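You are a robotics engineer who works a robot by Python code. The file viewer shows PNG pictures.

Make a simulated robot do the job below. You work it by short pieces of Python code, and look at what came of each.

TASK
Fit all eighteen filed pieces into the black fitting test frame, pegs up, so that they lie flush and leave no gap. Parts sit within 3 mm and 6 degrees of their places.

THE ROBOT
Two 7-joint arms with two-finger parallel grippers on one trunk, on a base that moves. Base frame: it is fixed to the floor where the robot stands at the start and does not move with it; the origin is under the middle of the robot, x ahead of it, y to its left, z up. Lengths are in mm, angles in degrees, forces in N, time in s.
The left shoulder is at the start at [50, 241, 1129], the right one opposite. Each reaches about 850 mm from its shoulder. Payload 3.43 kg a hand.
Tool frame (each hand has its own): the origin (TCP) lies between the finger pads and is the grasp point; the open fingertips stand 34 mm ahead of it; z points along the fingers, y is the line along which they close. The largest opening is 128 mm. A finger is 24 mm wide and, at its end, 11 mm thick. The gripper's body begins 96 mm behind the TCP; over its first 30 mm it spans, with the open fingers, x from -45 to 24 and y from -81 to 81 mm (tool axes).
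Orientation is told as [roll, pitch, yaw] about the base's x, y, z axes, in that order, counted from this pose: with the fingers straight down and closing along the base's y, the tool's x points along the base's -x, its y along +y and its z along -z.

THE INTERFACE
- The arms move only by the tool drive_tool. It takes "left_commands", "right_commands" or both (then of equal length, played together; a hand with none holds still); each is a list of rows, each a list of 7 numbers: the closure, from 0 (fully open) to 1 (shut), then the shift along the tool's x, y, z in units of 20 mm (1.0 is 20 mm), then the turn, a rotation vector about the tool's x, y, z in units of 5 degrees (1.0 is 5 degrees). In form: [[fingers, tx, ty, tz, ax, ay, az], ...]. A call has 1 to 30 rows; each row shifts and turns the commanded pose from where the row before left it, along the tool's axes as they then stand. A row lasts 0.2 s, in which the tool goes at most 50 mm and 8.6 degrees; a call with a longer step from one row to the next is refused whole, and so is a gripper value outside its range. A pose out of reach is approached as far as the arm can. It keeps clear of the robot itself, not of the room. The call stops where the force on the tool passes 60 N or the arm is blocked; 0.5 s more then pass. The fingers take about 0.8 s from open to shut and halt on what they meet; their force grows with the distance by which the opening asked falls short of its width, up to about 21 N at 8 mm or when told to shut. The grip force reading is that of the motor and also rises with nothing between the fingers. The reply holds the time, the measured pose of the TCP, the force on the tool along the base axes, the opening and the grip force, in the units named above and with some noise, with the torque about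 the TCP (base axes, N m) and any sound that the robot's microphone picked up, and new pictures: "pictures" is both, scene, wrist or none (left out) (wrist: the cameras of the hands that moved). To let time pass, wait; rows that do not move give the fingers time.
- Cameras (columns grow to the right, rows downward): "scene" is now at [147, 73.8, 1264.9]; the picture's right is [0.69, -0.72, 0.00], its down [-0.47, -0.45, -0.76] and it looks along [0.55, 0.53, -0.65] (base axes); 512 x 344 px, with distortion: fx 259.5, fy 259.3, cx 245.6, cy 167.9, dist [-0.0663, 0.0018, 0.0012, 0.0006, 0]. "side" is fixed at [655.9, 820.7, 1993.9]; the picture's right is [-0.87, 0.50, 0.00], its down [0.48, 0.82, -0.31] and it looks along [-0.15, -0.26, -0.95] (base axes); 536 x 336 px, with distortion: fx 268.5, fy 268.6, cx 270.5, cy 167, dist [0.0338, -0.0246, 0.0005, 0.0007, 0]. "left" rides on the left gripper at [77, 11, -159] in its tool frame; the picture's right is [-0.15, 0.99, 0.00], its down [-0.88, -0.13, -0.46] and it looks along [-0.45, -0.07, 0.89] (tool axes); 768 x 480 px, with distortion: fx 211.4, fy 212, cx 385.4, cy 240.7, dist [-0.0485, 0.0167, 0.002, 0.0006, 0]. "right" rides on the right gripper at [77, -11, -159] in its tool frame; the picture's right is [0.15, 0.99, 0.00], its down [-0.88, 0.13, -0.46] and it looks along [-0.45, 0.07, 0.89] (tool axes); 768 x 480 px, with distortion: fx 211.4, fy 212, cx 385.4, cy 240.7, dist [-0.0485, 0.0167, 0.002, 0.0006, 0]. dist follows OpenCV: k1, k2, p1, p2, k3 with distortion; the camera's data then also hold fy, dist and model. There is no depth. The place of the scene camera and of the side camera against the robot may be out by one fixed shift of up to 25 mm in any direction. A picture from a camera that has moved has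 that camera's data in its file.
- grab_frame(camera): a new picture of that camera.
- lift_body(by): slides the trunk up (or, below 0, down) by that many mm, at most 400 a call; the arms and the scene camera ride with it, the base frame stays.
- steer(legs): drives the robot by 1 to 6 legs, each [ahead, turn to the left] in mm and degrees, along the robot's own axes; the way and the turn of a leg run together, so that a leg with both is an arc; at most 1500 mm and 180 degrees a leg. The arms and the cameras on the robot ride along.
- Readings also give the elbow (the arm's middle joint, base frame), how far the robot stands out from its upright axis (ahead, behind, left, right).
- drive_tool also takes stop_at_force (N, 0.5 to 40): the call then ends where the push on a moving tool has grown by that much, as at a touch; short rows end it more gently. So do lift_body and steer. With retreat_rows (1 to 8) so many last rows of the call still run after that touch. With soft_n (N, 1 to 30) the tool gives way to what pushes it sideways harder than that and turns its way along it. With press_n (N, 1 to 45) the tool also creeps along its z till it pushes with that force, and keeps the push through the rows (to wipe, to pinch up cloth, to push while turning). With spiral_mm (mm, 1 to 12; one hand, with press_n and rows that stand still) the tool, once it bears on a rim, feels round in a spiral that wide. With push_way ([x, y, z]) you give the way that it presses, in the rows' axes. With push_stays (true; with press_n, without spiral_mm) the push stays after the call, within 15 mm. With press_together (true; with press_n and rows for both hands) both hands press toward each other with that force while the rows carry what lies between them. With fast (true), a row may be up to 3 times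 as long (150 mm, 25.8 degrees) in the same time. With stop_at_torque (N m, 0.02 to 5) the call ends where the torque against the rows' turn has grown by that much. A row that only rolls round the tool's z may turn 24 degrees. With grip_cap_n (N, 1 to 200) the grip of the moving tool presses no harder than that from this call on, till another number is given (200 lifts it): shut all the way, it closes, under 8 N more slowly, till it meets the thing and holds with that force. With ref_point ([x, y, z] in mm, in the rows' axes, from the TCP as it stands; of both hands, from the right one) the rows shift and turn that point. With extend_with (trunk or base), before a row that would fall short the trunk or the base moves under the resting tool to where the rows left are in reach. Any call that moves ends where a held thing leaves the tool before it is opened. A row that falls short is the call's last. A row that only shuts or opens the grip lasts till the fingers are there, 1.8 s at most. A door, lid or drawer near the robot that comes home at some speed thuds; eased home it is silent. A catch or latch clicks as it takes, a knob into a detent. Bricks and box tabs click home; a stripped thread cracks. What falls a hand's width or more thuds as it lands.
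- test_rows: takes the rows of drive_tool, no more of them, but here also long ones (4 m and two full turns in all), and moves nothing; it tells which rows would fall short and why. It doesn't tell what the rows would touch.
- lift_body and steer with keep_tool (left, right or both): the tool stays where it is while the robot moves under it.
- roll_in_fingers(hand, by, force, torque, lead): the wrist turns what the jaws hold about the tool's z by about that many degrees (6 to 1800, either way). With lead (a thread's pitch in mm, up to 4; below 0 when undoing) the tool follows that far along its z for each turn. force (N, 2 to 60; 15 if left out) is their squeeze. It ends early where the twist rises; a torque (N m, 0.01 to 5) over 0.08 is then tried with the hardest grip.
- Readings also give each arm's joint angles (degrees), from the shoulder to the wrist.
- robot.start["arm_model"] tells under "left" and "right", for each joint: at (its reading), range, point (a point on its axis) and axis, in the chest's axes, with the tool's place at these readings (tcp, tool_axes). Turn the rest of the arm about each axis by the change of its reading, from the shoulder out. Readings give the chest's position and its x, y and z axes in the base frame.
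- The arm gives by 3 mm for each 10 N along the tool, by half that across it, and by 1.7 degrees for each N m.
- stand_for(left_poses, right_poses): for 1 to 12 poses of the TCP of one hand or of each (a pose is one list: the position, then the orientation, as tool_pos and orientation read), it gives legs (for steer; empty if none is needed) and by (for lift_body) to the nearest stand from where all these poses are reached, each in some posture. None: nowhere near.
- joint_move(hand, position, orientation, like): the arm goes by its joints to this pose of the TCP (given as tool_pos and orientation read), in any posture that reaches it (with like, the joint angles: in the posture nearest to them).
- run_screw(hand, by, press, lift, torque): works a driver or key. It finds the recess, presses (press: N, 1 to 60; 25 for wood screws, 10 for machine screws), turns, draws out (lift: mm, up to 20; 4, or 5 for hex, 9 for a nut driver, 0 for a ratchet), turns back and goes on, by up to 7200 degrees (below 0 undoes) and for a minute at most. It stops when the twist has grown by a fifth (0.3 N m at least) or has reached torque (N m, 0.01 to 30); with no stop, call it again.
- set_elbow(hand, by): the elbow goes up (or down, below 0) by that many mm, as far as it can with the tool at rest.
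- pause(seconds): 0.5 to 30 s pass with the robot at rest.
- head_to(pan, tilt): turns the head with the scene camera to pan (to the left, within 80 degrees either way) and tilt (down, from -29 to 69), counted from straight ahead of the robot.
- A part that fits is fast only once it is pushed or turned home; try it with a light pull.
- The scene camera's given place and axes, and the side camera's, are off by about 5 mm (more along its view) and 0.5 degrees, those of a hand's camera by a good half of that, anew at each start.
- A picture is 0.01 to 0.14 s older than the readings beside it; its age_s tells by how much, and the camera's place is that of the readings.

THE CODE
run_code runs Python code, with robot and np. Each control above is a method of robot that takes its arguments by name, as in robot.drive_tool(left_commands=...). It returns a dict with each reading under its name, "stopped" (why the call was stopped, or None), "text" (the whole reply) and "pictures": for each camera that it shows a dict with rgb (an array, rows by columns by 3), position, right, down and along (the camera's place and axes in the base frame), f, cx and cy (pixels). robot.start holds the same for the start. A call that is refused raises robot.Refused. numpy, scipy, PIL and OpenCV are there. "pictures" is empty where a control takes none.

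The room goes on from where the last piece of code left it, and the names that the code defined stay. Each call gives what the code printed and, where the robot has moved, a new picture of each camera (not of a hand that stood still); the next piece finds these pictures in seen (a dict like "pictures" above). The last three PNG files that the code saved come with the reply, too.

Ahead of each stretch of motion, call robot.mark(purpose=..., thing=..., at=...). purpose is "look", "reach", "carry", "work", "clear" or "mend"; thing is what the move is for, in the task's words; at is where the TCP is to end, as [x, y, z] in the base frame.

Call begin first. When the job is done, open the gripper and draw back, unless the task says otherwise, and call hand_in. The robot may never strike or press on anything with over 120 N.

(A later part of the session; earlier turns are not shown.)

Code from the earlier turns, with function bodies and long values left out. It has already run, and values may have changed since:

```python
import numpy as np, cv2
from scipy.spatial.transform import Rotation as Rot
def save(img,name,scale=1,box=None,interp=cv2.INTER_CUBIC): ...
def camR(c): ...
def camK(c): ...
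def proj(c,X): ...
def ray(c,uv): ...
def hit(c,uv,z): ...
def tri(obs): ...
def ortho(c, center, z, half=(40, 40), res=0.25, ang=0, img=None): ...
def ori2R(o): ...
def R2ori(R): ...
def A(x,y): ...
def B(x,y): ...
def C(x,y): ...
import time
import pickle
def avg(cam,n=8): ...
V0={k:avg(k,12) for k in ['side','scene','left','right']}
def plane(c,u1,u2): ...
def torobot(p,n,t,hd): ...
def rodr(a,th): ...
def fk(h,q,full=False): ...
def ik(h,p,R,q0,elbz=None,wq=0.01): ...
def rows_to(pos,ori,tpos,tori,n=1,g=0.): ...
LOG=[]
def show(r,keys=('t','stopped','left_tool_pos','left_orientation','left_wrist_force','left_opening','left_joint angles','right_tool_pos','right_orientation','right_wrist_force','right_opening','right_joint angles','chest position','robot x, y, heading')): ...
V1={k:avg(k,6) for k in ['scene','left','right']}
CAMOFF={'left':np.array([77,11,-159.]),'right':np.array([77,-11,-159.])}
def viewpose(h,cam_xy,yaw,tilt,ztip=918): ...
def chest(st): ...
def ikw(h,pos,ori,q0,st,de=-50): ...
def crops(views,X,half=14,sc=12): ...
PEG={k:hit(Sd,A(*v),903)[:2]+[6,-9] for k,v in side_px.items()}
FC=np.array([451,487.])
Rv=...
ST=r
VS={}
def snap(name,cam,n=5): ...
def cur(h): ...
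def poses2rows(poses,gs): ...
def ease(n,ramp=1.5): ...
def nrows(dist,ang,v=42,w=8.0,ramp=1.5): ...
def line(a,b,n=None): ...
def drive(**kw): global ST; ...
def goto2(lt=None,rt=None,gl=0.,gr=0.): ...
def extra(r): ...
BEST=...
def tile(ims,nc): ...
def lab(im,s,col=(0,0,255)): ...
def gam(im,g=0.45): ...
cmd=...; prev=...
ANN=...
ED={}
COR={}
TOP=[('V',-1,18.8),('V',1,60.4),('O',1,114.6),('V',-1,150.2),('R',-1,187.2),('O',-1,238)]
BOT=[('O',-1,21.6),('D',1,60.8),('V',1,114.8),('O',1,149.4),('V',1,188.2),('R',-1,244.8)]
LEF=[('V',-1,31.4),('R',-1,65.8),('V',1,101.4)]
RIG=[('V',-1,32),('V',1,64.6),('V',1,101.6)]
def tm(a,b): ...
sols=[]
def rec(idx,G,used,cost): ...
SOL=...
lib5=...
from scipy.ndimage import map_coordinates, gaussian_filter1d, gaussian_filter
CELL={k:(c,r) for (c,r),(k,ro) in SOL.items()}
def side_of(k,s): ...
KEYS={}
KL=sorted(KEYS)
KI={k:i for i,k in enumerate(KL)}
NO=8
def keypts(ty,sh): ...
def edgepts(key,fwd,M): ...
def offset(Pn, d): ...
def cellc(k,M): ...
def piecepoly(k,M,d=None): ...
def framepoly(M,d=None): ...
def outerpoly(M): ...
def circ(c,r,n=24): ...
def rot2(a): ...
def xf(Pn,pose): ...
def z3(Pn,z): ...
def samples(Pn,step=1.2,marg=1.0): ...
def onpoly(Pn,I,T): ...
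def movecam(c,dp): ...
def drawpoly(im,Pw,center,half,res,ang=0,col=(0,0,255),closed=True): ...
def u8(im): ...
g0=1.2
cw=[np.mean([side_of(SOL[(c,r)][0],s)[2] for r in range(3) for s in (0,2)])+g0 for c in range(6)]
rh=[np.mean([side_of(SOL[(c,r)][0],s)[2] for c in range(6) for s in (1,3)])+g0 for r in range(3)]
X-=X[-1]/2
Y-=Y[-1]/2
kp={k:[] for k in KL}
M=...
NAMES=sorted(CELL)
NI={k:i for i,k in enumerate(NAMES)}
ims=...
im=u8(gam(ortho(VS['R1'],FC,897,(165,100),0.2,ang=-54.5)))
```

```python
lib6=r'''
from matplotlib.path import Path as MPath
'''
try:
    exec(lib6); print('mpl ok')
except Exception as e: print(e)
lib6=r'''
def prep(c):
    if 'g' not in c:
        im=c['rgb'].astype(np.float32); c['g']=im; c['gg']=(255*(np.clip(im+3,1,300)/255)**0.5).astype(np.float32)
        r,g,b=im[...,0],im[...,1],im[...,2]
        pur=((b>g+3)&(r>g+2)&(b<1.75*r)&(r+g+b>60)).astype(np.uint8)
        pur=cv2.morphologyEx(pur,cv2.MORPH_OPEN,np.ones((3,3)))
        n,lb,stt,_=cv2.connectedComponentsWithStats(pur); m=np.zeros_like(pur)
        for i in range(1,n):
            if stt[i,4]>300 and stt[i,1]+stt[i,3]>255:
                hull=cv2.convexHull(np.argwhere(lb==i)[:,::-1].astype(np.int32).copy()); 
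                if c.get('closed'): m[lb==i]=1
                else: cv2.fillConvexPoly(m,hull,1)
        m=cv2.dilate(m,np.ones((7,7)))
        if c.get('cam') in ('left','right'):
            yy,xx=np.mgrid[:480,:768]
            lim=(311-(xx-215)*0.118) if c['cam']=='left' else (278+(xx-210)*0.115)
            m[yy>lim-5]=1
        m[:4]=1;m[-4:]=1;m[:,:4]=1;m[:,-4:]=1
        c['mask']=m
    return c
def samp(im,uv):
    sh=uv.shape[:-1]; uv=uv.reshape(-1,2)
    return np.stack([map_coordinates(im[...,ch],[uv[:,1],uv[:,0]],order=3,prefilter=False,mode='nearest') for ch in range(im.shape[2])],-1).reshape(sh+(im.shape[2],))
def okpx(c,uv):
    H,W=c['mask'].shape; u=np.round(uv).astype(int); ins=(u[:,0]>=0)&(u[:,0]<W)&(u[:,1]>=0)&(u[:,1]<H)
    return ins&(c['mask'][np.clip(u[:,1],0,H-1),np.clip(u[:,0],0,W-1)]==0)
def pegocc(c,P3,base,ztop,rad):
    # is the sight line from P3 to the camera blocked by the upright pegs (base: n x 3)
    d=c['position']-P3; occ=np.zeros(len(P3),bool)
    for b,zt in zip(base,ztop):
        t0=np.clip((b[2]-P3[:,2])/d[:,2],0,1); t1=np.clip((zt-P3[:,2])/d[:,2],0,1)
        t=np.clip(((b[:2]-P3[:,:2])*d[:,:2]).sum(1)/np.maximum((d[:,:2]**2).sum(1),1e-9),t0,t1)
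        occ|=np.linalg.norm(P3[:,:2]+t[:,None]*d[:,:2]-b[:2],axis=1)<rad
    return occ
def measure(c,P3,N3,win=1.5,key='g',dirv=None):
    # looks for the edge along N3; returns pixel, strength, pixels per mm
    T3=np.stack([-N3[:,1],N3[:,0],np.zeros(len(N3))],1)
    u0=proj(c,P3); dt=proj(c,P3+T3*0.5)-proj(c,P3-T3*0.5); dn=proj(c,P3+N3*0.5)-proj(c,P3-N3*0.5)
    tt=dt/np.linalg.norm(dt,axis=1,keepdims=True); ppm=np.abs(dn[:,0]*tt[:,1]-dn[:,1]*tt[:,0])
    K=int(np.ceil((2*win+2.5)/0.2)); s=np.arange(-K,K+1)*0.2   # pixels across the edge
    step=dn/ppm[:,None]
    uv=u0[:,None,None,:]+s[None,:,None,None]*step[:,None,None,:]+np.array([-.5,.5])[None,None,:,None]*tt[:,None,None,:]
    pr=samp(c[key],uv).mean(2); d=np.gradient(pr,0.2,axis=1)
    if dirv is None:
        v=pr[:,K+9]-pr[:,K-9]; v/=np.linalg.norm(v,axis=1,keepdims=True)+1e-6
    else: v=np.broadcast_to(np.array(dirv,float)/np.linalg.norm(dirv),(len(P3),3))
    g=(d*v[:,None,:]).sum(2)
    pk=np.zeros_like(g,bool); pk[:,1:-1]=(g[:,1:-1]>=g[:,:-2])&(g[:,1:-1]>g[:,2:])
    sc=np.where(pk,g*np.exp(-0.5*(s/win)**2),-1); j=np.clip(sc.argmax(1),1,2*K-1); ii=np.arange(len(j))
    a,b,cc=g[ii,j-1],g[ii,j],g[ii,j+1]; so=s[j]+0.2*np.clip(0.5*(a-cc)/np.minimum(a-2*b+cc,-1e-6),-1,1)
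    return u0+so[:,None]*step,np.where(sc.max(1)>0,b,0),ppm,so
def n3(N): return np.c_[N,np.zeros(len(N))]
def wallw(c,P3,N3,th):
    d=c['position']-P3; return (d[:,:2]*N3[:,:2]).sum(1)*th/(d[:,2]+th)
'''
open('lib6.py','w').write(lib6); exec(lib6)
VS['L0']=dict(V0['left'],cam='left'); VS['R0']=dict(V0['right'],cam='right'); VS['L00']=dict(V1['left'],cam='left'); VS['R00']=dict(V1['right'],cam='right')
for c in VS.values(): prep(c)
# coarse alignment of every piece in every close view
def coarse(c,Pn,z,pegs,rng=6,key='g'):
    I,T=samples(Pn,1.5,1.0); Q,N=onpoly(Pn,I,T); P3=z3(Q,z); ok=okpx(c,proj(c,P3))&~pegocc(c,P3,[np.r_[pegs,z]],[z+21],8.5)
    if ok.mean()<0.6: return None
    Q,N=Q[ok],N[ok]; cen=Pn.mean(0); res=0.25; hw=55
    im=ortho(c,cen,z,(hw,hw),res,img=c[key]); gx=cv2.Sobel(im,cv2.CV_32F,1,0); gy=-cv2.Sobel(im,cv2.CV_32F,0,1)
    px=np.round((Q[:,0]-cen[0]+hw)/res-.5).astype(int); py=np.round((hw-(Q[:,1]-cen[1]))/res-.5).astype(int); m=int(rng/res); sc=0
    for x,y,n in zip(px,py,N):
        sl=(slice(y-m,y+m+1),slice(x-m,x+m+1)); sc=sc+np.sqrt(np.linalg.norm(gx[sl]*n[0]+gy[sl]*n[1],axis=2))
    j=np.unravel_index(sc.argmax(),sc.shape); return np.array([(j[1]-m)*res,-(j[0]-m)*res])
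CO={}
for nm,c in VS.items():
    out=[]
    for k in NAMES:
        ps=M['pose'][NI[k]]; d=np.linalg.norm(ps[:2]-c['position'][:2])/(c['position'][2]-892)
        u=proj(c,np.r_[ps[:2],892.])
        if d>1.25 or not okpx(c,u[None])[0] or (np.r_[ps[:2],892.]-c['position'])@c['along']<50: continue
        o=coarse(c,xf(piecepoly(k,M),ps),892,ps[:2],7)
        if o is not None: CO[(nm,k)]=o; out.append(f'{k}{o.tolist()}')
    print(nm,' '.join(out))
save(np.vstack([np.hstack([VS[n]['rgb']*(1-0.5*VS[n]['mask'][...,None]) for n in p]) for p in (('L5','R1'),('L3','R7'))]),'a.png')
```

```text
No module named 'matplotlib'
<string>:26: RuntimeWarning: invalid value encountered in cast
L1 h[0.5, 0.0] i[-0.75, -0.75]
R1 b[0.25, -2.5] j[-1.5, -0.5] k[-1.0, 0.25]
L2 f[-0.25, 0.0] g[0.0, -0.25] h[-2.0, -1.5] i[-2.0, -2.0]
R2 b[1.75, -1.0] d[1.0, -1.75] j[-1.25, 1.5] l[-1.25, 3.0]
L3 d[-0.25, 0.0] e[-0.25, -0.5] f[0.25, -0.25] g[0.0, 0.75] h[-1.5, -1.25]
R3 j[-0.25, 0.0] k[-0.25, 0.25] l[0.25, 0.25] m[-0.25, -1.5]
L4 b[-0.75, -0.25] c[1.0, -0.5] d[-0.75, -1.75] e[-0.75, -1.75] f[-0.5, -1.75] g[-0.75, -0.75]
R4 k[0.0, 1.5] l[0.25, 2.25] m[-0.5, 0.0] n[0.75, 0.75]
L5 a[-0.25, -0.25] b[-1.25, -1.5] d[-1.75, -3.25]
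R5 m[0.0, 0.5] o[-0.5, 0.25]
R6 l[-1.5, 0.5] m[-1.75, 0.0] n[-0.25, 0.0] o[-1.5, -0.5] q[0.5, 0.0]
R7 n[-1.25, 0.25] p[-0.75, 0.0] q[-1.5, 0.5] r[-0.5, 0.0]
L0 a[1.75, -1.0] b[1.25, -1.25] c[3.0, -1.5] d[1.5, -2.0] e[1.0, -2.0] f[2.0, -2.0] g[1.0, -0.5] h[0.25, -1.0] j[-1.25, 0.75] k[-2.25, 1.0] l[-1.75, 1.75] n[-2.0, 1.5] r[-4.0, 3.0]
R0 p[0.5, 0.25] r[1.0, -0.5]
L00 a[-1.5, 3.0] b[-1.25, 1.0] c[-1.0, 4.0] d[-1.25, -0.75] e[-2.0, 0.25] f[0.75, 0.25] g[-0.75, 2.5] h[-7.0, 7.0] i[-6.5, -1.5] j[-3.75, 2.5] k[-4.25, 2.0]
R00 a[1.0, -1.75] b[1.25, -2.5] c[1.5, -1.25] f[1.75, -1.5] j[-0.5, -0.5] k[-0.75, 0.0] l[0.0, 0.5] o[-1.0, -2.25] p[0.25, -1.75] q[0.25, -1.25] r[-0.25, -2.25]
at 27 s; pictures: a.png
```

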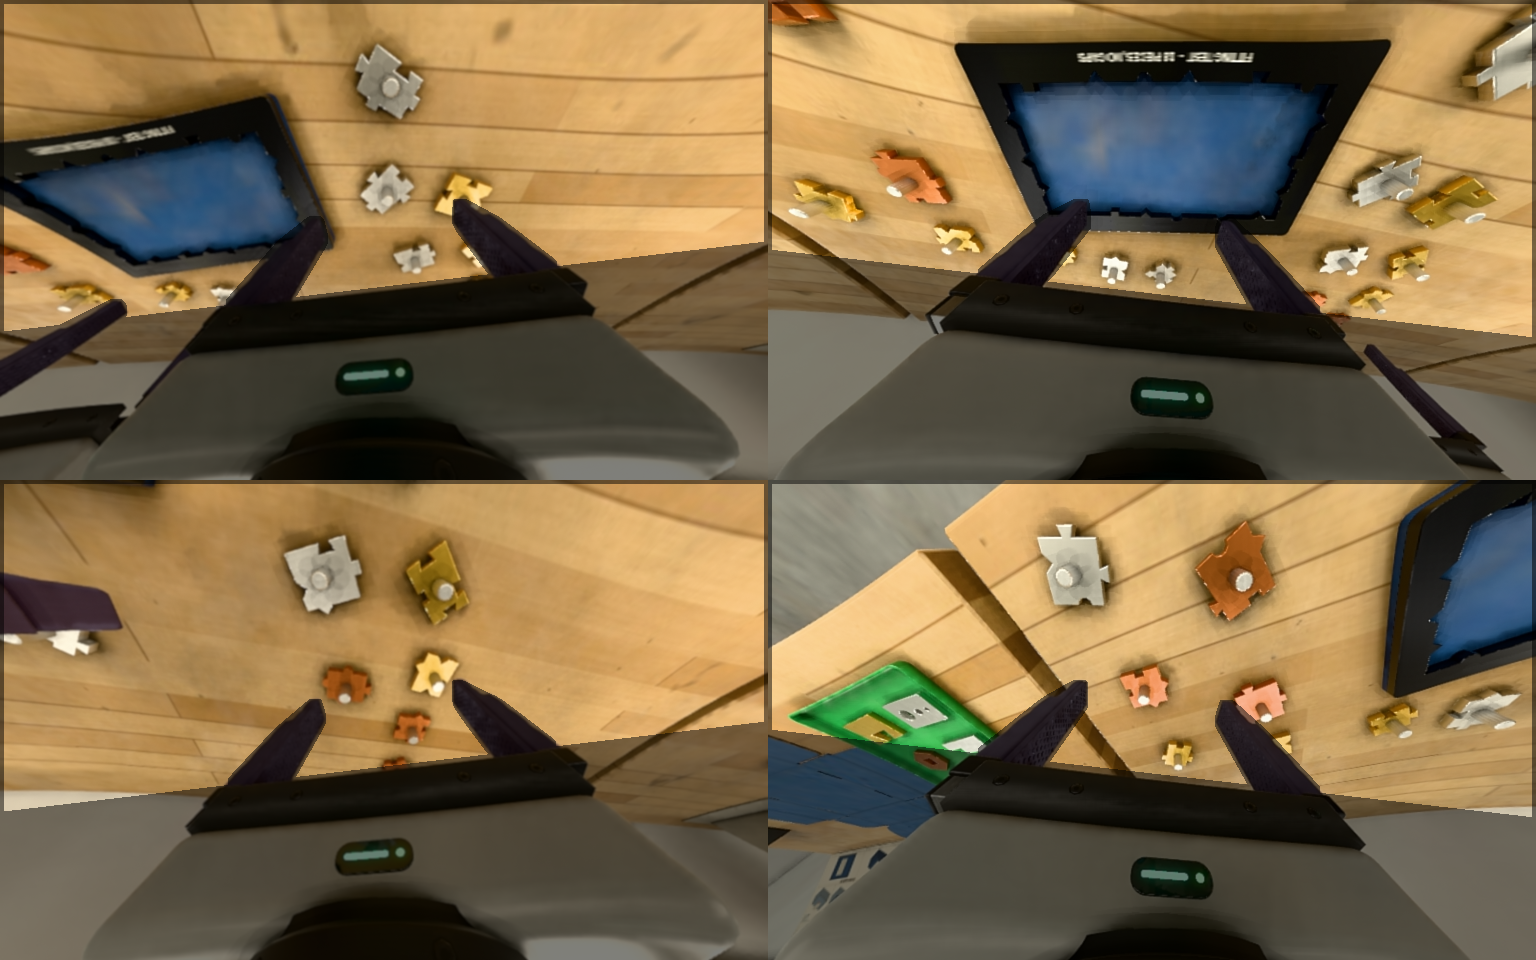

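```python
lib7=r'''
def objpoly(ob,M):
    kind,k=ob
    if kind=='p': return xf(piecepoly(k,M),M['pose'][NI[k]]),M['z'][0]
    if kind=='g': return xf(circ(M['peg'][NI[k]],M['pr'][0]),M['pose'][NI[k]]),M['z'][1]
    if kind=='fi': return xf(framepoly(M),M['fp']),M['z'][2]
    if kind=='ff': return xf(framepoly(M),M['fp']),M['z'][3]
    if kind=='fo': return xf(outerpoly(M),M['fp']),M['z'][2]
def vcam(nm,M):
    c=VS[nm]; h=0 if c['cam']=='left' else 1; R=camR(c); mo=M['mount'][h]
    return movecam(c,M['cam'][VN.index(nm)]+np.r_[mo[:3]@R,mo[3:]@R])
def collect(M,win,off={},kinds=('p','g','fi','ff','fo')):
    OB=[]
    for nm in VN:
        c=vcam(nm,M); H=c['position'][2]-892
        for ob in [(a,k) for a in 'pg' for k in NAMES]+[('fi',0),('ff',0),('fo',0)]:
            kind,k=ob
            if kind not in kinds or (nm,k) in BAD: continue
            Pn,z=objpoly(ob,M); Pm=Pn+off.get((nm,k),0)
            if kind in 'pg' and np.linalg.norm(Pn.mean(0)-c['position'][:2])/H>1.45: continue
            I,T=samples(Pn,1.2*H/220 if kind!='fo' else 4,1.2 if kind!='fo' else 8) if kind!='g' else (np.arange(24),np.full(24,.5))
            Q,N=onpoly(Pm,I,T); P3=z3(Q,z); N3=n3(N)
            ok=((P3-c['position'])@c['along']>60)&(np.linalg.norm(Q-c['position'][:2],axis=1)/H<1.45); ok[ok]=okpx(c,proj(c,P3[ok]))
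            if kind=='p': ok&=~pegocc(c,P3,[np.r_[xf(M['peg'][NI[k]][None],M['pose'][NI[k]])[0],z]],[M['z'][1]],8.5)
            th=M['z'][2]-M['z'][3]; ww=wallw(c,P3,N3,th)*(-1 if kind in('fi','ff') else 1)
            if kind=='fo': ok&=ww<-0.3
            if kind=='ff': ok&=ww>2.5
            if ok.sum()<8: continue
            I,T,P3,N3,ww=I[ok],T[ok],P3[ok],N3[ok],ww[ok]
            if kind=='fi':
                uv,sg,ppm,so=measure(c,P3,N3,win,'gg',(1,0.3,-1)); uv2,sg2,_,so2=measure(c,P3,N3,win,'gg',(1,1,0.2)); m=ww*ppm>2.5
                uv[m]=uv2[m]; sg[m]=sg2[m]
            elif kind=='ff': uv,sg,ppm,so=measure(c,P3,N3,win,'gg',(-.3,-1,-1))
            else: uv,sg,ppm,so=measure(c,P3,N3,win)
            w=np.clip(sg/(20 if kind in 'pg' else 10),0,1)*np.where((ww>0)&(kind=='p'),0.6,1)*(0.5 if kind in('g','ff') else 1)
            bi={'p':0,'g':2,'fi':3,'ff':5,'fo':6}[kind]+((ww*ppm>(0.3 if kind=='p' else 2.5))&(kind in('p','fi'))).astype(int)
            OB.append(dict(nm=nm,ob=ob,I=I,T=T,uv=uv,w=w,ppm=ppm,bi=bi,h=int(c['cam']=='right'),loc=ray(c,uv)@camR(c).T))
    return OB
PK=['X','Y','kp','sh','d','out','z','pr','pose','peg','fp','cam','mount','bias']
def pack(M): return np.concatenate([M[k].ravel() for k in PK])
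def unpack(x,M):
    o={};i=0
    for k in PK: n=M[k].size; o[k]=x[i:i+n].reshape(M[k].shape); i+=n
    return o
def resid(M,OB,cache=None):
    polys={}; cams={}; out=[]
    for o in OB:
        if o['ob'] not in polys: polys[o['ob']]=objpoly(o['ob'],M)
        if o['nm'] not in cams: c=vcam(o['nm'],M); cams[o['nm']]=(c['position'],camR(c))
        Pn,z=polys[o['ob']]; p,R=cams[o['nm']]; Q,N=onpoly(Pn,o['I'],o['T']); v=o['loc']@R
        Hh=p[:2]+v[:,:2]*((z-p[2])/v[:,2])[:,None]
        out.append(((Hh-Q)*N).sum(1)*o['ppm']-M['bias'][o['h']][o['bi']])
    return np.concatenate(out)
def priors(M,M0):
    return np.concatenate([(M['cam']/[1.2,1.2,1.2,.15,.15,.15]).ravel(),(M['mount']/[2,2,2,.25,.25,.25]).ravel(),(M['bias']/0.15).ravel(),[(M['X'][0]+M['X'][6])*100,(M['Y'][0]+M['Y'][3])*100],(pack(M)-pack(M0))/30])
def solve(M,OB,it=3,sig=0.3):
    w0=np.concatenate([o['w'] for o in OB]); x=pack(M); M0=M
    r0=resid(M,OB); p0=priors(M,M0); J=np.zeros((len(r0),len(x))); Jp=np.zeros((len(p0),len(x)))
    for i in range(len(x)):
        x2=x.copy(); x2[i]+=1e-3; M2=unpack(x2,M); J[:,i]=(resid(M2,OB)-r0)/1e-3; Jp[:,i]=(priors(M2,M0)-p0)/1e-3
    dx=np.zeros(len(x))
    for k in range(15):
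        r=r0+J@dx; s=sig*max(1,4-0.5*k); w=w0**2/(1+(r/s)**2)/(sig*2.5)**2
        A=J.T@(J*w[:,None])+Jp.T@Jp; dx=-np.linalg.solve(A,J.T@(w*r0)+Jp.T@p0)
    M=unpack(x+dx,M); r=resid(M,OB)
    return M,r,unpack(np.sqrt(np.diag(np.linalg.inv(A))),M)
'''
open('lib7.py','w').write(lib7); exec(lib7)
VN=list(VS); BAD={('L00','h'),('L00','i'),('L3','j'),('L3','k'),('L3','l')}
M['cam']=np.zeros((len(VN),6)); M['mount']=np.zeros((2,6)); M['bias']=np.zeros((2,7))
t0=time.time()
OB=collect(M,2.0,CO,('p','fi','fo')); M,r,SD=solve(M,OB); print(time.time()-t0,len(r),np.median(abs(r)))
OB=collect(M,1.5); M,r,SD=solve(M,OB); print(time.time()-t0,len(r),np.median(abs(r)))
for k in ['X','Y','sh','d','out','z','pr','fp','mount','bias']: print(k,M[k].round(2).tolist(),SD[k].round(2).ravel()[:4])
for n,cc in zip(VN,M['cam']): print(n,cc.round(2))
print(M['peg'].round(1).tolist())
```

```text
14.24231219291687 14172 0.21410111858678532
35.280478715896606 18113 0.20077196603312755
X [-131.79, -89.99, -55.81, -1.95, 35.99, 86.06, 131.8] [0.19 0.15 0.13 0.11]
Y [63.98, 15.94, -20.06, -63.98] [0.1  0.06 0.07 0.1 ]
sh [10.02, 5.89, 13.26, 6.78, 11.72, 5.42, 7.59, 13.29, 6.94] [0.1  0.05 0.18 0.09]
d [0.16, 0.23] [0.03 0.07]
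out [23.45] [0.1]
z [891.36, 912.79, 899.37, 890.29] [1.46 1.45 1.46 1.47]
pr [6.17] [0.08]
fp [451.79, 488.31, -53.83] [0.99 1.08 0.08]
mount [[0.44, 1.97, -0.92, 0.16, 0.01, -0.25], [0.8, -0.21, 0.14, -0.0, -0.0, 0.0]] [1.1  1.15 1.23 0.08]
bias [[0.15, 0.19, 0.02, 0.16, -0.04, 0.01, -0.13], [0.03, 0.09, 0.01, 0.11, -0.07, -0.03, 0.17]] [0.04 0.05 0.08 0.06]
L1 [-0.53 -0.02 -0.07  0.01  0.    0.02]
R1 [ 0.46  0.76 -0.81  0.15 -0.   -0.02]
L2 [ 0.18  0.45  0.75 -0.    0.03 -0.06]
R2 [ 0.06 -0.87  0.38  0.03  0.01 -0.04]
L3 [-0.61 -0.62 -0.44 -0.01 -0.06  0.07]
R3 [-0.49  1.04 -0.97 -0.05 -0.    0.11]
L4 [-0.08  0.   -0.66  0.01 -0.03  0.06]
R4 [-0.66 -0.72 -0.5   0.03  0.01  0.06]
L5 [ 0.24  0.32  0.03 -0.02 -0.02  0.02]
R5 [-0.92 -0.66  1.11 -0.01  0.03 -0.04]
R6 [-0.06  0.14  0.45 -0.04  0.04 -0.14]
R7 [ 0.3  -0.29  0.92 -0.14 -0.07  0.09]
L0 [ 0.62  0.5   1.21 -0.07  0.11 -0.  ]
R0 [ 0.15 -0.03 -0.9  -0.02  0.03 -0.11]
L00 [ 0.77 -0.95 -0.37  0.07  0.03 -0.03]
R00 [ 0.6   0.96 -0.12  0.03  0.06  0.07]
[[0.0, 0.2], [-0.1, -0.3], [0.0, 0.1], [0.2, -0.3], [-0.1, -0.2], [0.2, 0.2], [-0.3, -0.1], [-0.1, 0.1], [-0.1, 0.1], [0.3, -0.3], [-0.6, 0.5], [0.1, 0.2], [0.2, -0.2], [-0.2, 0.1], [-0.1, 0.0], [-0.2, 0.0], [-0.4, 0.1], [-0.1, 0.4]]
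at 27 s; pictures: none, as the robot has not moved
```

```python
M['peg'][:]=0
OB=collect(M,1.0); M,r,SD=solve(M,OB); print(len(r),np.median(abs(r)))
for k in ['X','Y','sh','d','out','z','pr','fp','mount','bias']: print(k,M[k].round(2).tolist())
for key,v in zip(KL,M['kp']):
    c0=(M['X'][key[1]]+M['X'][key[1]+1])/2 if key[0]=='H' else (M['Y'][key[2]]+M['Y'][key[2]+1])/2
    print(key,KEYS[key],round(v,2),round(v-c0,2),end=' | ')
print()
CAM={n:vcam(n,M) for n in VN}
def hp(im): g=np.log(im.astype(np.float32).mean(2)+5); return cv2.GaussianBlur(g,(0,0),1.5)-cv2.GaussianBlur(g,(0,0),8)
for a,b,cen in [('L5','L4',(270,705)),('L1','L2',(560,930)),('R7','R6',(590,215)),('R2','R3',(560,650)),('R6','R5',(690,240))]:
    sc=[]; zs=np.arange(878,888,0.5)
    for z in zs:
        A_=hp(ortho(CAM[a],cen,z,(20,20),0.3)); B_=hp(ortho(CAM[b],cen,z,(20,20),0.3)); sc.append((A_*B_).sum()/np.sqrt((A_**2).sum()*(B_**2).sum()))
    print(a,b,zs[np.argmax(sc)],np.round(sc,2))
ims=[drawpoly(lab(ortho(CAM[BEST[k]],M['pose'][NI[k]],M['z'][0],(36,36),0.16),k),xf(piecepoly(k,M),M['pose'][NI[k]]),M['pose'][NI[k]],(36,36),0.16) for k in 'afhjnpqrm']
save(tile(ims,3),'a.png')
im=u8(gam(ortho(CAM['R1'],M['fp'],M['z'][2],(165,100),0.2,ang=M['fp'][2])))
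drawpoly(im,xf(framepoly(M),M['fp']),M['fp'],(165,100),0.2,M['fp'][2],(255,0,0)); drawpoly(im,xf(outerpoly(M),M['fp']),M['fp'],(165,100),0.2,M['fp'][2],(255,0,0)); save(im,'b.png')
save(VS['R2']['rgb'],'c.png',8,(570,0,740,130))
pickle.dump(M,open('M.pkl','wb'))
```

```text
17973 0.1977301871297354
X [-131.77, -89.95, -55.78, -1.92, 36.01, 86.07, 131.77]
Y [63.95, 15.92, -20.06, -63.95]
sh [10.0, 5.9, 13.2, 6.79, 11.7, 5.42, 7.53, 13.34, 6.95]
d [0.15, 0.21]
out [23.49]
z [891.35, 912.77, 899.35, 890.36]
pr [6.17]
fp [451.83, 488.27, -53.83]
mount [[0.39, 1.95, -0.91, 0.16, 0.01, -0.25], [0.76, -0.2, 0.16, -0.01, -0.0, -0.0]]
bias [[0.15, 0.19, 0.01, 0.18, -0.05, 0.01, -0.13], [0.03, 0.09, 0.01, 0.07, -0.03, -0.01, 0.18]]
('H', 0, 0) ('V', -1) -114.92 -4.06 | ('H', 0, 1) ('D', -1) -106.79 4.07 | ('H', 0, 2) ('D', -1) -115.01 -4.15 | ('H', 0, 3) ('O', 1) -110.85 0.01 | ('H', 1, 0) ('V', 1) -72.91 -0.05 | ('H', 1, 1) ('R', 1) -72.82 0.04 | ('H', 1, 2) ('R', 1) -72.7 0.16 | ('H', 1, 3) ('D', -1) -73.12 -0.26 | ('H', 2, 0) ('O', 1) -18.9 9.95 | ('H', 2, 1) ('R', -1) -28.93 -0.08 | ('H', 2, 2) ('D', 1) -38.91 -10.06 | ('H', 2, 3) ('V', -1) -18.64 10.2 | ('H', 3, 0) ('V', -1) 16.97 -0.07 | ('H', 3, 1) ('V', 1) 16.8 -0.25 | ('H', 3, 2) ('D', 1) 17.05 0.0 | ('H', 3, 3) ('O', -1) 15.28 -1.76 | ('H', 4, 0) ('R', -1) 52.87 -8.17 | ('H', 4, 1) ('D', 1) 61.12 0.08 | ('H', 4, 2) ('D', -1) 68.96 7.92 | ('H', 4, 3) ('V', -1) 52.92 -8.11 | ('H', 5, 0) ('O', -1) 102.74 -6.19 | ('H', 5, 1) ('D', -1) 108.97 0.05 | ('H', 5, 2) ('V', 1) 108.91 -0.02 | ('H', 5, 3) ('R', 1) 108.75 -0.17 | ('V', 0, 0) ('V', 1) 33.08 -6.85 | ('V', 0, 1) ('R', 1) -1.75 0.32 | ('V', 0, 2) ('V', -1) -36.81 5.2 | ('V', 1, 0) ('D', -1) 46.82 6.89 | ('V', 1, 1) ('O', 1) -3.2 -1.13 | ('V', 1, 2) ('D', 1) -36.87 5.13 |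 ('V', 2, 0) ('R', 1) 47.0 7.06 | ('V', 2, 1) ('D', 1) -3.23 -1.16 | ('V', 2, 2) ('R', 1) -46.96 -4.95 | ('V', 3, 0) ('D', 1) 46.97 7.04 | ('V', 3, 1) ('D', -1) -1.1 0.97 | ('V', 3, 2) ('O', -1) -41.86 0.15 | ('V', 4, 0) ('V', 1) 33.13 -6.81 | ('V', 4, 1) ('R', -1) -2.95 -0.89 | ('V', 4, 2) ('V', 1) -47.09 -5.09 | ('V', 5, 0) ('D', -1) 39.85 -0.08 | ('V', 5, 1) ('R', -1) -1.06 1.01 | ('V', 5, 2) ('R', 1) -41.97 0.03 | ('V', 6, 0) ('V', -1) 32.93 -7.01 | ('V', 6, 1) ('V', 1) -0.83 1.24 | ('V', 6, 2) ('V', 1) -36.46 5.54 | 
code20:10: RuntimeWarning: invalid value encountered in log
  def hp(im): g=np.log(im.astype(np.float32).mean(2)+5); return cv2.GaussianBlur(g,(0,0),1.5)-cv2.GaussianBlur(g,(0,0),8)
L5 L4 878.0 [nan nan nan nan nan nan nan nan nan nan nan nan nan nan nan nan nan nan nan nan]
L1 L2 881.5 [0.6  0.69 0.76 0.82 0.88 0.92 0.94 0.95 0.95 0.92 0.89 0.84 0.77 0.7  0.61 0.52 0.42 0.32 0.21 0.11]
R7 R6 878.0 [nan nan nan nan nan nan nan nan nan nan nan nan nan nan nan nan nan nan nan nan]
R2 R3 882.5 [0.2  0.33 0.46 0.58 0.69 0.79 0.87 0.93 0.96 0.96 0.94 0.9  0.83 0.75 0.65 0.53 0.41 0.29 0.17 0.05]
R6 R5 881.0 [0.46 0.5  0.54 0.58 0.61 0.63 0.64 0.64 0.63 0.61 0.57 0.53 0.48 0.43 0.38 0.33 0.28 0.23 0.19 0.16]
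at 27 s; pictures: a.png, b.png, c.png
```

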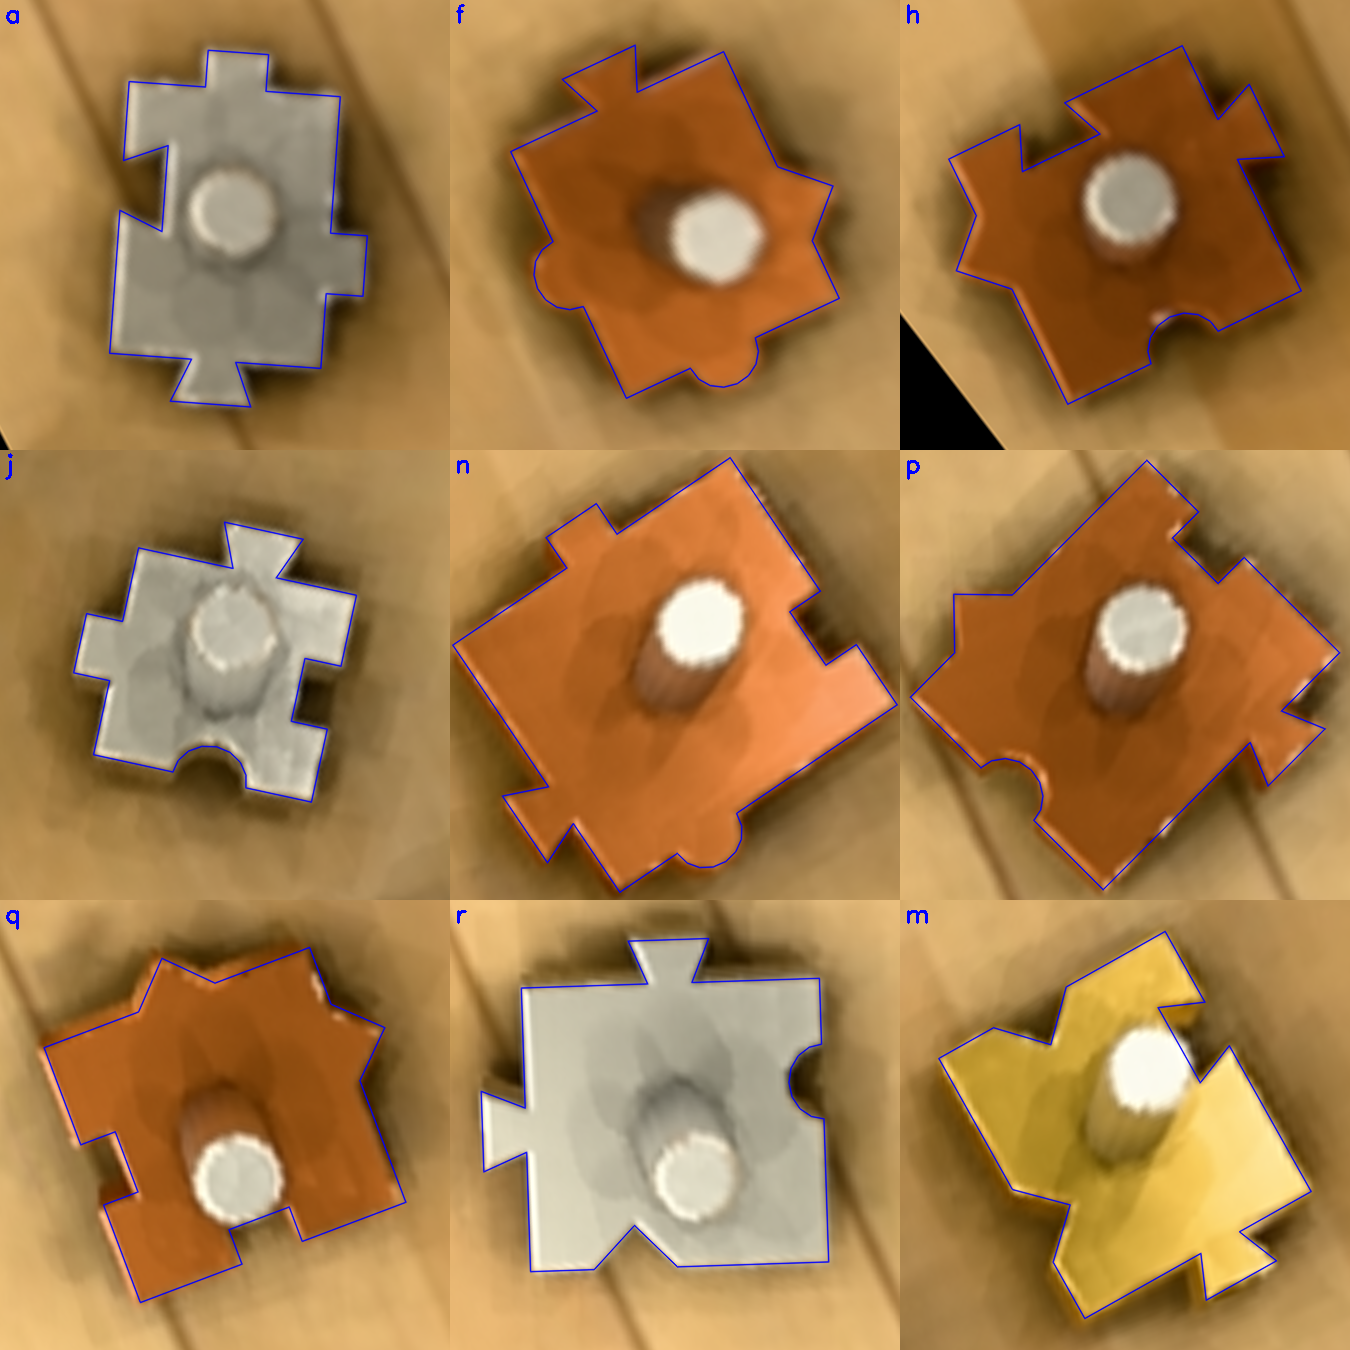

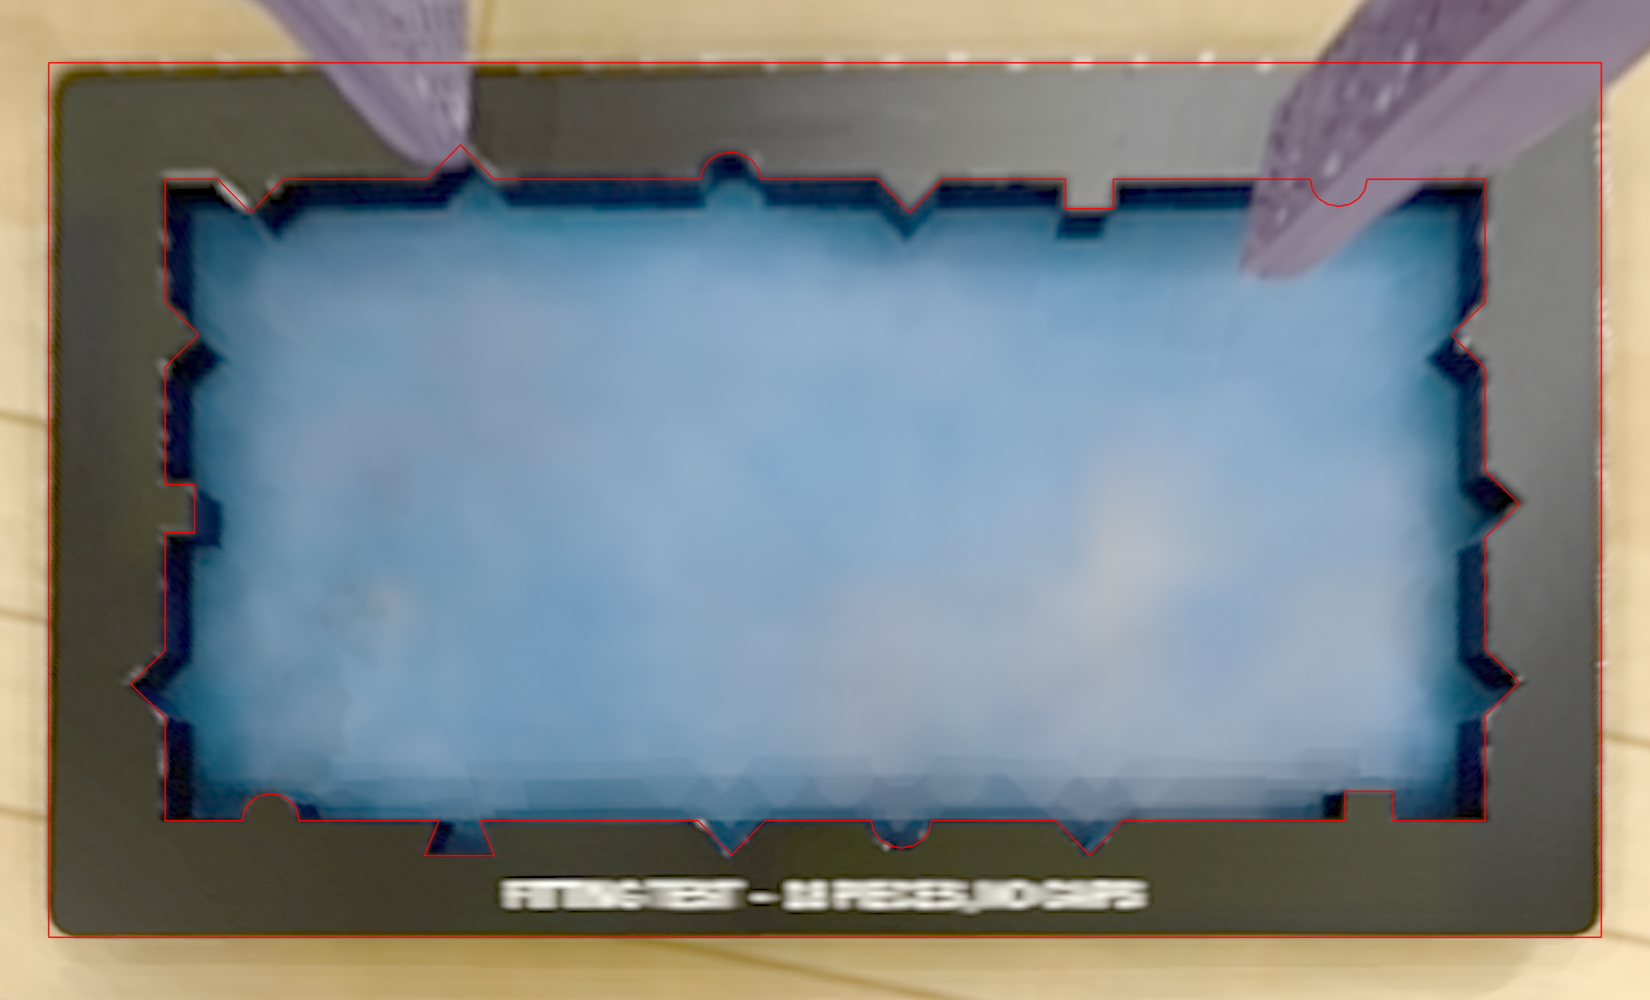

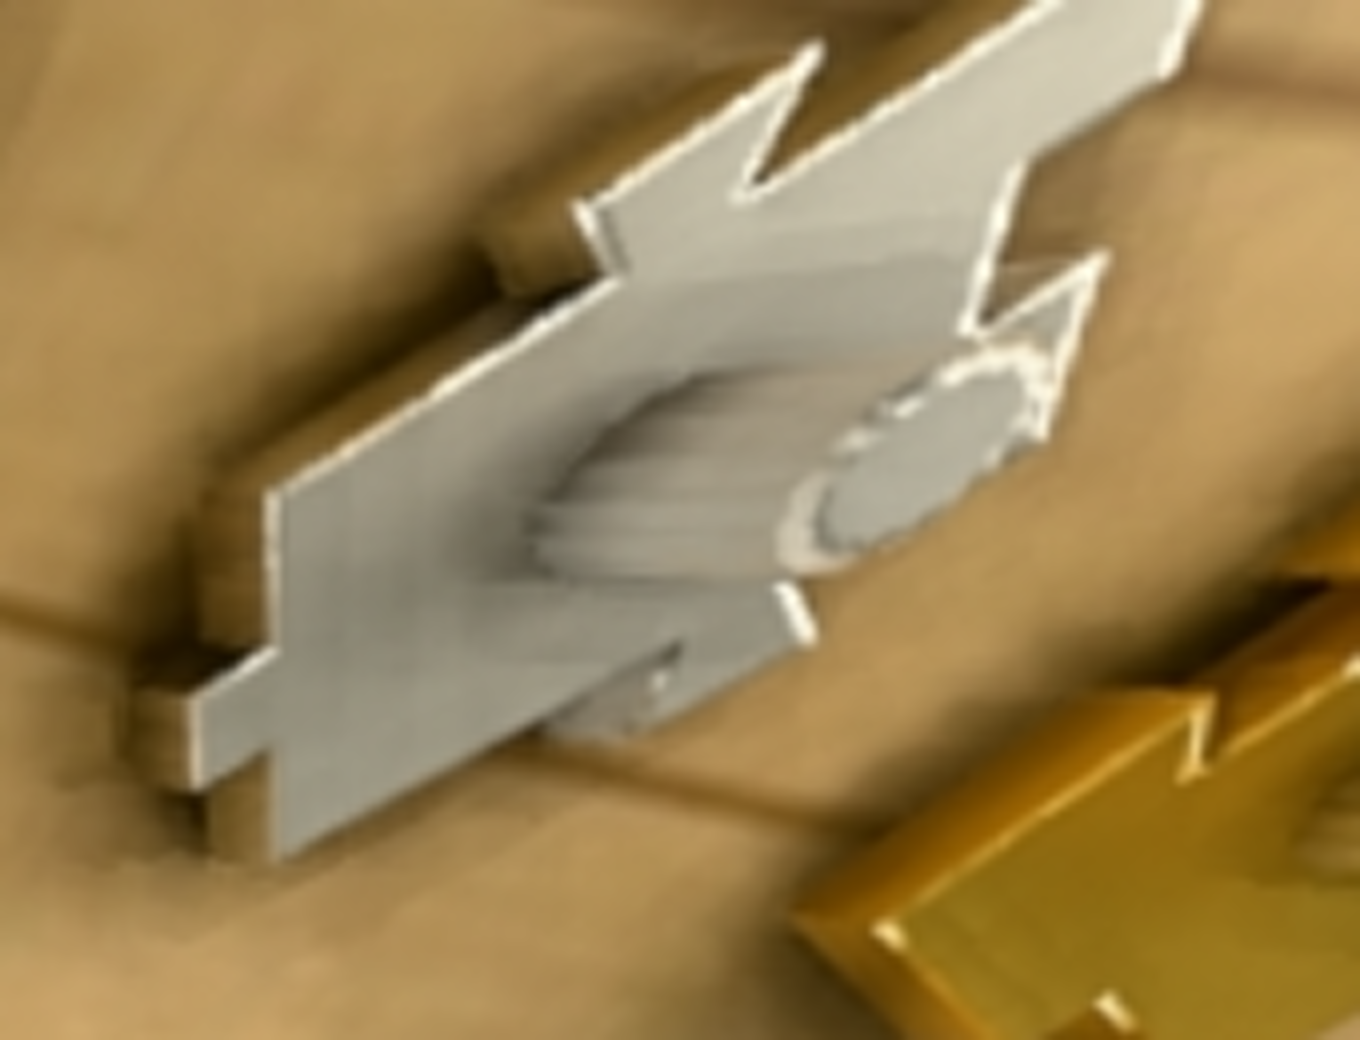

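```python
MB={k:v.copy() for k,v in M.items()}
M['X']=np.array([-132.,-90,-56,-2,36,86,132]); M['Y']=np.array([64.,16,-20,-64])
for i,key in enumerate(KL):
    if key[0]=='H': c0=(M['X'][key[1]]+M['X'][key[1]+1])/2; Ln=M['X'][key[1]+1]-M['X'][key[1]]; b0=(MB['X'][key[1]]+MB['X'][key[1]+1])/2
    else: c0=(M['Y'][key[2]]+M['Y'][key[2]+1])/2; Ln=M['Y'][key[2]]-M['Y'][key[2]+1]; b0=(MB['Y'][key[2]]+MB['Y'][key[2]+1])/2
    o=np.array([0,1,-1])*(Ln/2-17); M['kp'][i]=c0+o[np.argmin(abs(o-(MB['kp'][i]-b0)))]
M['peg'][:]=0
# refit with the grid fixed
_pri=priors
def priors(M,M0):
    return np.concatenate([_pri(M,M0)]+[(M[k]-M0[k]).ravel()*100 for k in ('X','Y','kp','peg')])
OB=collect(M,1.0); M,r,SD=solve(M,OB); print(len(r),np.median(abs(r)))
for k in ['sh','d','out','z','pr','fp','mount','bias']: print(k,M[k].round(2).tolist())
pickle.dump(M,open('M.pkl','wb')); CAM={n:vcam(n,M) for n in VN}
def wrap(a): return (a+180)%360-180
ORDER='miohjanepglcrfbkdq'; HAND={k:('left' if k in 'abcdefghi' else 'right') for k in NAMES}
def cellw(k): return xf(cellc(k,M)[None],M['fp'])[0]
qL,qR=ST['left_joint angles'],ST['right_joint angles']
Q7={}
for k in ORDER:
    h=HAND[k]; ps=M['pose'][NI[k]]; y0=-60 if h=='left' else -90; q0=[65,45,-60,100,70,-100,0] if h=='left' else [90,30,-95,90,-95,80,0]
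    qa,ea=ikw(h,[*ps[:2],930],[0,0,y0],q0,ST,-50 if h=='left' else 50); qb,eb=ikw(h,[*cellw(k),938],[0,0,y0],q0,ST,-50 if h=='left' else 50)
    sg=1 if h=='left' else -1
    Q7[k]=(y0-sg*qa[6],y0-sg*qb[6])
    print(k,h,ps.round(1),cellw(k).round(),'delta',round(wrap(M['fp'][2]-ps[2]),1),'yaw at q7=0:',np.round(Q7[k]),qa.round(),round(ea,1),round(eb,1))
```

```text
17995 0.2048250993746652
sh [10.01, 5.9, 13.2, 6.82, 11.76, 5.42, 7.51, 13.35, 6.95]
d [0.15, 0.22]
out [23.56]
z [890.86, 912.43, 898.78, 889.78]
pr [6.19]
fp [452.18, 488.26, -53.83]
mount [[0.41, 1.86, -0.65, 0.12, 0.02, -0.24], [0.46, -0.24, 0.51, -0.04, 0.01, -0.0]]
bias [[0.16, 0.18, 0.0, 0.18, -0.05, 0.01, -0.16], [0.04, 0.07, 0.0, 0.1, -0.03, -0.01, 0.16]]
m right [718.7 322.8  29.3] [419. 601.] delta -83.1 yaw at q7=0: [-141.  -78.] [  90.   30. -102.   52.  -82.   80.  -51.] 0.0 0.0
i left [ 586.3 1001.8   53.4] [385. 577.] delta -107.3 yaw at q7=0: [ 28. -67.] [ 84.  18. -76.   8.  76. -78. -88.] 30.4 0.0
o right [747.7 184.2 -91.9] [441. 571.] delta 38.1 yaw at q7=0: [-159.  -81.] [  90.   40. -103.   44.  -80.   81.  -69.] 0.0 0.0
h left [500.6 957.8  25.9] [353. 553.] delta -79.7 yaw at q7=0: [ 11. -75.] [  66.   34.  -45.   51.   55. -100.  -71.] 0.0 0.0
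j right [595.3 596.1  77.8] [407. 546.] delta -131.6 yaw at q7=0: [-117.  -73.] [  90.   -7. -104.   40.  -79.   81.  -27.] 0.0 0.0
a left [240.2 648.1  -4.2] [375. 522.] delta -49.6 yaw at q7=0: [-73. -75.] [  60.   49.  -74.  143.   74. -102.   13.] 5.6 0.0
n right [ 643.4  272.8 -145.9] [467. 535.] delta 92.1 yaw at q7=0: [-128.  -84.] [  90.   49. -100.   83.  -89.   80.  -38.] 0.0 0.0
e left [ 356.1  862.  -109.1] [433. 510.] delta 55.2 yaw at q7=0: [-20. -66.] [  49.   61.  -47.  107.   73. -100.  -40.] 0.0 0.0
p right [ 514.3  203.1 -134.9] [401. 487.] delta 81.1 yaw at q7=0: [-118.  -71.] [  91.   73. -101.  118.  -95.   81.  -28.] 0.0 0.0
g left [422.3 922.9 -71.2] [495. 498.] delta 17.4 yaw at q7=0: [ -5. -55.] [  58.   51.  -50.   83.   69. -100.  -55.] 0.0 0.0
l right [654.9 451.3 -45.9] [461. 473.] delta -7.9 yaw at q7=0: [-122.  -82.] [  90.   18. -101.   59.  -84.   80.  -32.] 0.0 0.0
c left [298.1 775.8 -82. ] [520. 463.] delta 28.2 yaw at q7=0: [-39. -51.] [  46.   63.  -50.  128.   74. -100.  -21.] 0.0 0.0
r right [519.4  68.1 -88.1] [549. 424.] delta 34.3 yaw at q7=0: [-142. -101.] [ 87.  92. -97. 112. -94.  81. -52.] 0.0 0.0
f left [492.9 849.1  25.2] [428. 450.] delta -79.0 yaw at q7=0: [-12. -71.] [  65.   37.  -57.   74.   66. -101.  -48.] 0.0 0.0
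b left [328.  691.1 161.6] [487. 438.] delta 144.5 yaw at q7=0: [-55. -59.] [  60.   48.  -68.  127.   74. -101.   -5.] 0.0 0.0
k right [ 630.8  533.2 -157.7] [515. 399.] delta 103.9 yaw at q7=0: [-120.  -95.] [  90.    4. -103.   48.  -81.   80.  -30.] 0.0 0.0
d left [408.4 778.5 139.5] [454. 414.] delta 166.7 yaw at q7=0: [-32. -66.] [  61.   47.  -61.  104.   72. -101.  -28.] 0.0 0.0
q right [629.9 130.7  20.7] [483. 375.] delta -74.6 yaw at q7=0: [-143.  -91.] [  91.   68. -100.   88.  -89.   81.  -53.] 0.0 0.0
at 27 s; pictures: none, as the robot has not moved
```

```python
lib8=r'''
UP=np.array([0,0,1.])
def Rz(a): return rodr(UP,np.radians(a))
def yawof(R): return np.degrees(np.arctan2(R[1,1],R[0,1]))-90
def arc(a,b,zc,dyaw=None,bulge=22,v=44,w=8.3,v0=9,v1=7):
    # up to the clear height zc, over in a bow, down to b; the turn is made on the way over
    p0,Ra=a; p1,Rb=b
    if dyaw is None: dyaw=wrap(yawof(Rb)-yawof(Ra))
    rv=Rot.from_matrix(Ra.T@Rz(-dyaw)@Rb).as_rotvec()
    A_=np.r_[p0[:2],max(zc,p0[2])]; B_=np.r_[p1[:2],max(zc,p1[2])]
    k0=bulge if p0[2]<zc-3 else 0; k1=bulge if p1[2]<zc+3 else 0
    u=np.linspace(0,1,400)[:,None]; C0=A_+UP*k0 if k0 else A_+(B_-A_)*0.05; C1=B_+UP*k1
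    bz=(1-u)**3*A_+3*u*(1-u)**2*C0+3*u**2*(1-u)*C1+u**3*B_
    l=np.linspace(0,1,60)[:-1,None]
    Pp=np.vstack([p0+(A_-p0)*l,bz,(p1+(B_-p1)*l)[::-1]]); uu=u[:,0]; s=np.r_[np.zeros(59),0.5*(3*uu**2-2*uu**3)+0.5*uu,np.ones(59)]
    ds=np.linalg.norm(np.diff(Pp,axis=0),axis=1); S_=np.r_[0,np.cumsum(ds)]; Sm=(S_[1:]+S_[:-1])/2
    vv=np.minimum(v,np.minimum(np.sqrt(v0**2+2*12*Sm),np.sqrt(v1**2+2*8*(S_[-1]-Sm))))
    ang=np.degrees(np.linalg.norm(Rot.from_matrix(Ra.T@Rb).as_rotvec())) if abs(dyaw)<170 else abs(dyaw)+np.degrees(np.linalg.norm(rv))
    ang=max(ang,np.hypot(dyaw,np.degrees(np.linalg.norm(rv))))
    dt=np.maximum(ds/vv,np.diff(s)*ang/w)+1e-9; Tt=np.r_[0,np.cumsum(dt)]; n=int(np.ceil(Tt[-1]))
    tt=np.linspace(0,Tt[-1],n+1); out=[]
    for t in tt:
        si=np.interp(t,Tt,s); out.append((np.array([np.interp(t,Tt,Pp[:,i]) for i in range(3)]),Rz(dyaw*si)@Ra@Rot.from_rotvec(rv*si).as_matrix()))
    return out
def handpose(pt,yaw,pitch,clear):
    # TCP pose so that the fingers' lowest corner is `clear` above the point pt (peg foot), pads centred on the peg
    R=ori2R([0,pitch,yaw]); a=np.radians(pitch)
    z=pt[2]+clear+34*np.cos(a)+12*abs(np.sin(a))
    xy=np.array(pt[:2])-R[:2,2]*24
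    return np.r_[xy,z],R
def truecam(c):
    h=0 if c['cam']=='left' else 1; R=camR(c); mo=M['mount'][h]
    return movecam(c,np.r_[mo[:3]@R,mo[3:]@R])
def run(h,poses,gs,test=True,**kw):
    if np.isscalar(gs): gs=[gs]*(len(poses)-1)
    rows=poses2rows(poses,gs)
    if test:
        tx=robot.test_rows(**{h+'_commands':rows[:30]})['text']
        if 'every row is in reach' not in tx: raise RuntimeError(tx)
    assert len(rows)<=30,len(rows)
    r=drive(**{h+'_commands':rows},**kw); LOG[-1].update(hand=h,rows=rows,goal=poses[-1])
    p,R=cur(h)
    print(f"[{h} {len(rows)} rows] t={r['t']} pos={p} err={(p-poses[-1][0]).round(1)} rerr={np.degrees(Rot.from_matrix(R@poses[-1][1].T).as_rotvec()).round(2)} F={r[h+'_wrist_force']} open={r[h+'_opening']} grip={r[h+'_gripper_force']} q={r[h+'_joint angles']} chest={r['chest position']}",[l for l in extra(r) if 'joints allow' not in l])
    return r
'''
open('lib8.py','w').write(lib8); exec(lib8)
GY={'m':(-30,0),'o':(-113,0),'j':(-30,0),'n':(-162,0),'p':(-110,0),'l':(-60,0),'r':(-110,0),'k':(-120,0),'q':(-40,0),
    'i':(32,-17),'h':(-20,0),'a':(-10,7),'e':(-70,0),'g':(-30,0),'c':(-30,0),'f':(-2,0),'b':(-130,0),'d':(-130,0)}
GPRE=0.735; ZT=M['z'][0]; ZF=M['z'][2]
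def pegfoot(k): return np.r_[M['pose'][NI[k]][:2],ZT]
k='m'; tgt=handpose(pegfoot(k),*GY[k],22)
robot.mark(purpose='reach',thing='filed piece (brass, far left corner of the frame)',at=handpose(pegfoot(k),*GY[k],4)[0].round(1).tolist())
path=arc(cur('right'),tgt,965,bulge=10)
print(np.array([np.r_[p,R2ori(R)] for p,R in path]).round(0))
run('right',path,GPRE)
c=snap('m_pre','right'); ct=truecam(c)
save(c['rgb'],'a.png',4,(250,80,520,300))
```

```text
[[607. 141. 966.   0. -15.  -5.]
 [614. 153. 966.   0. -14.  -7.]
 [627. 173. 967.   0. -12. -10.]
 [645. 203. 968.   0. -10. -14.]
 [666. 237. 969.   0.  -7. -18.]
 [686. 270. 970.   0.  -5. -22.]
 [702. 296. 969.   0.  -3. -25.]
 [714. 316. 968.   0.  -1. -28.]
 [719. 323. 957.   0.   0. -30.]
 [719. 323. 947.   0.   0. -30.]]
[right 9 rows] t=29.6 pos=[715.1 327.  945.3] err=[-3.6  4.2 -1.6] rerr=[0.  0.  0.3] F=[-0.2, 0.2, -0.7] open=33.6 grip=0.1 q=[88.6, 30.6, -93.4, 54.3, -88.5, 86.0, -109.1] chest=[49.1, 409.0, 1208.4] []
at 30 s; pictures: scene, right, side, a.png
```

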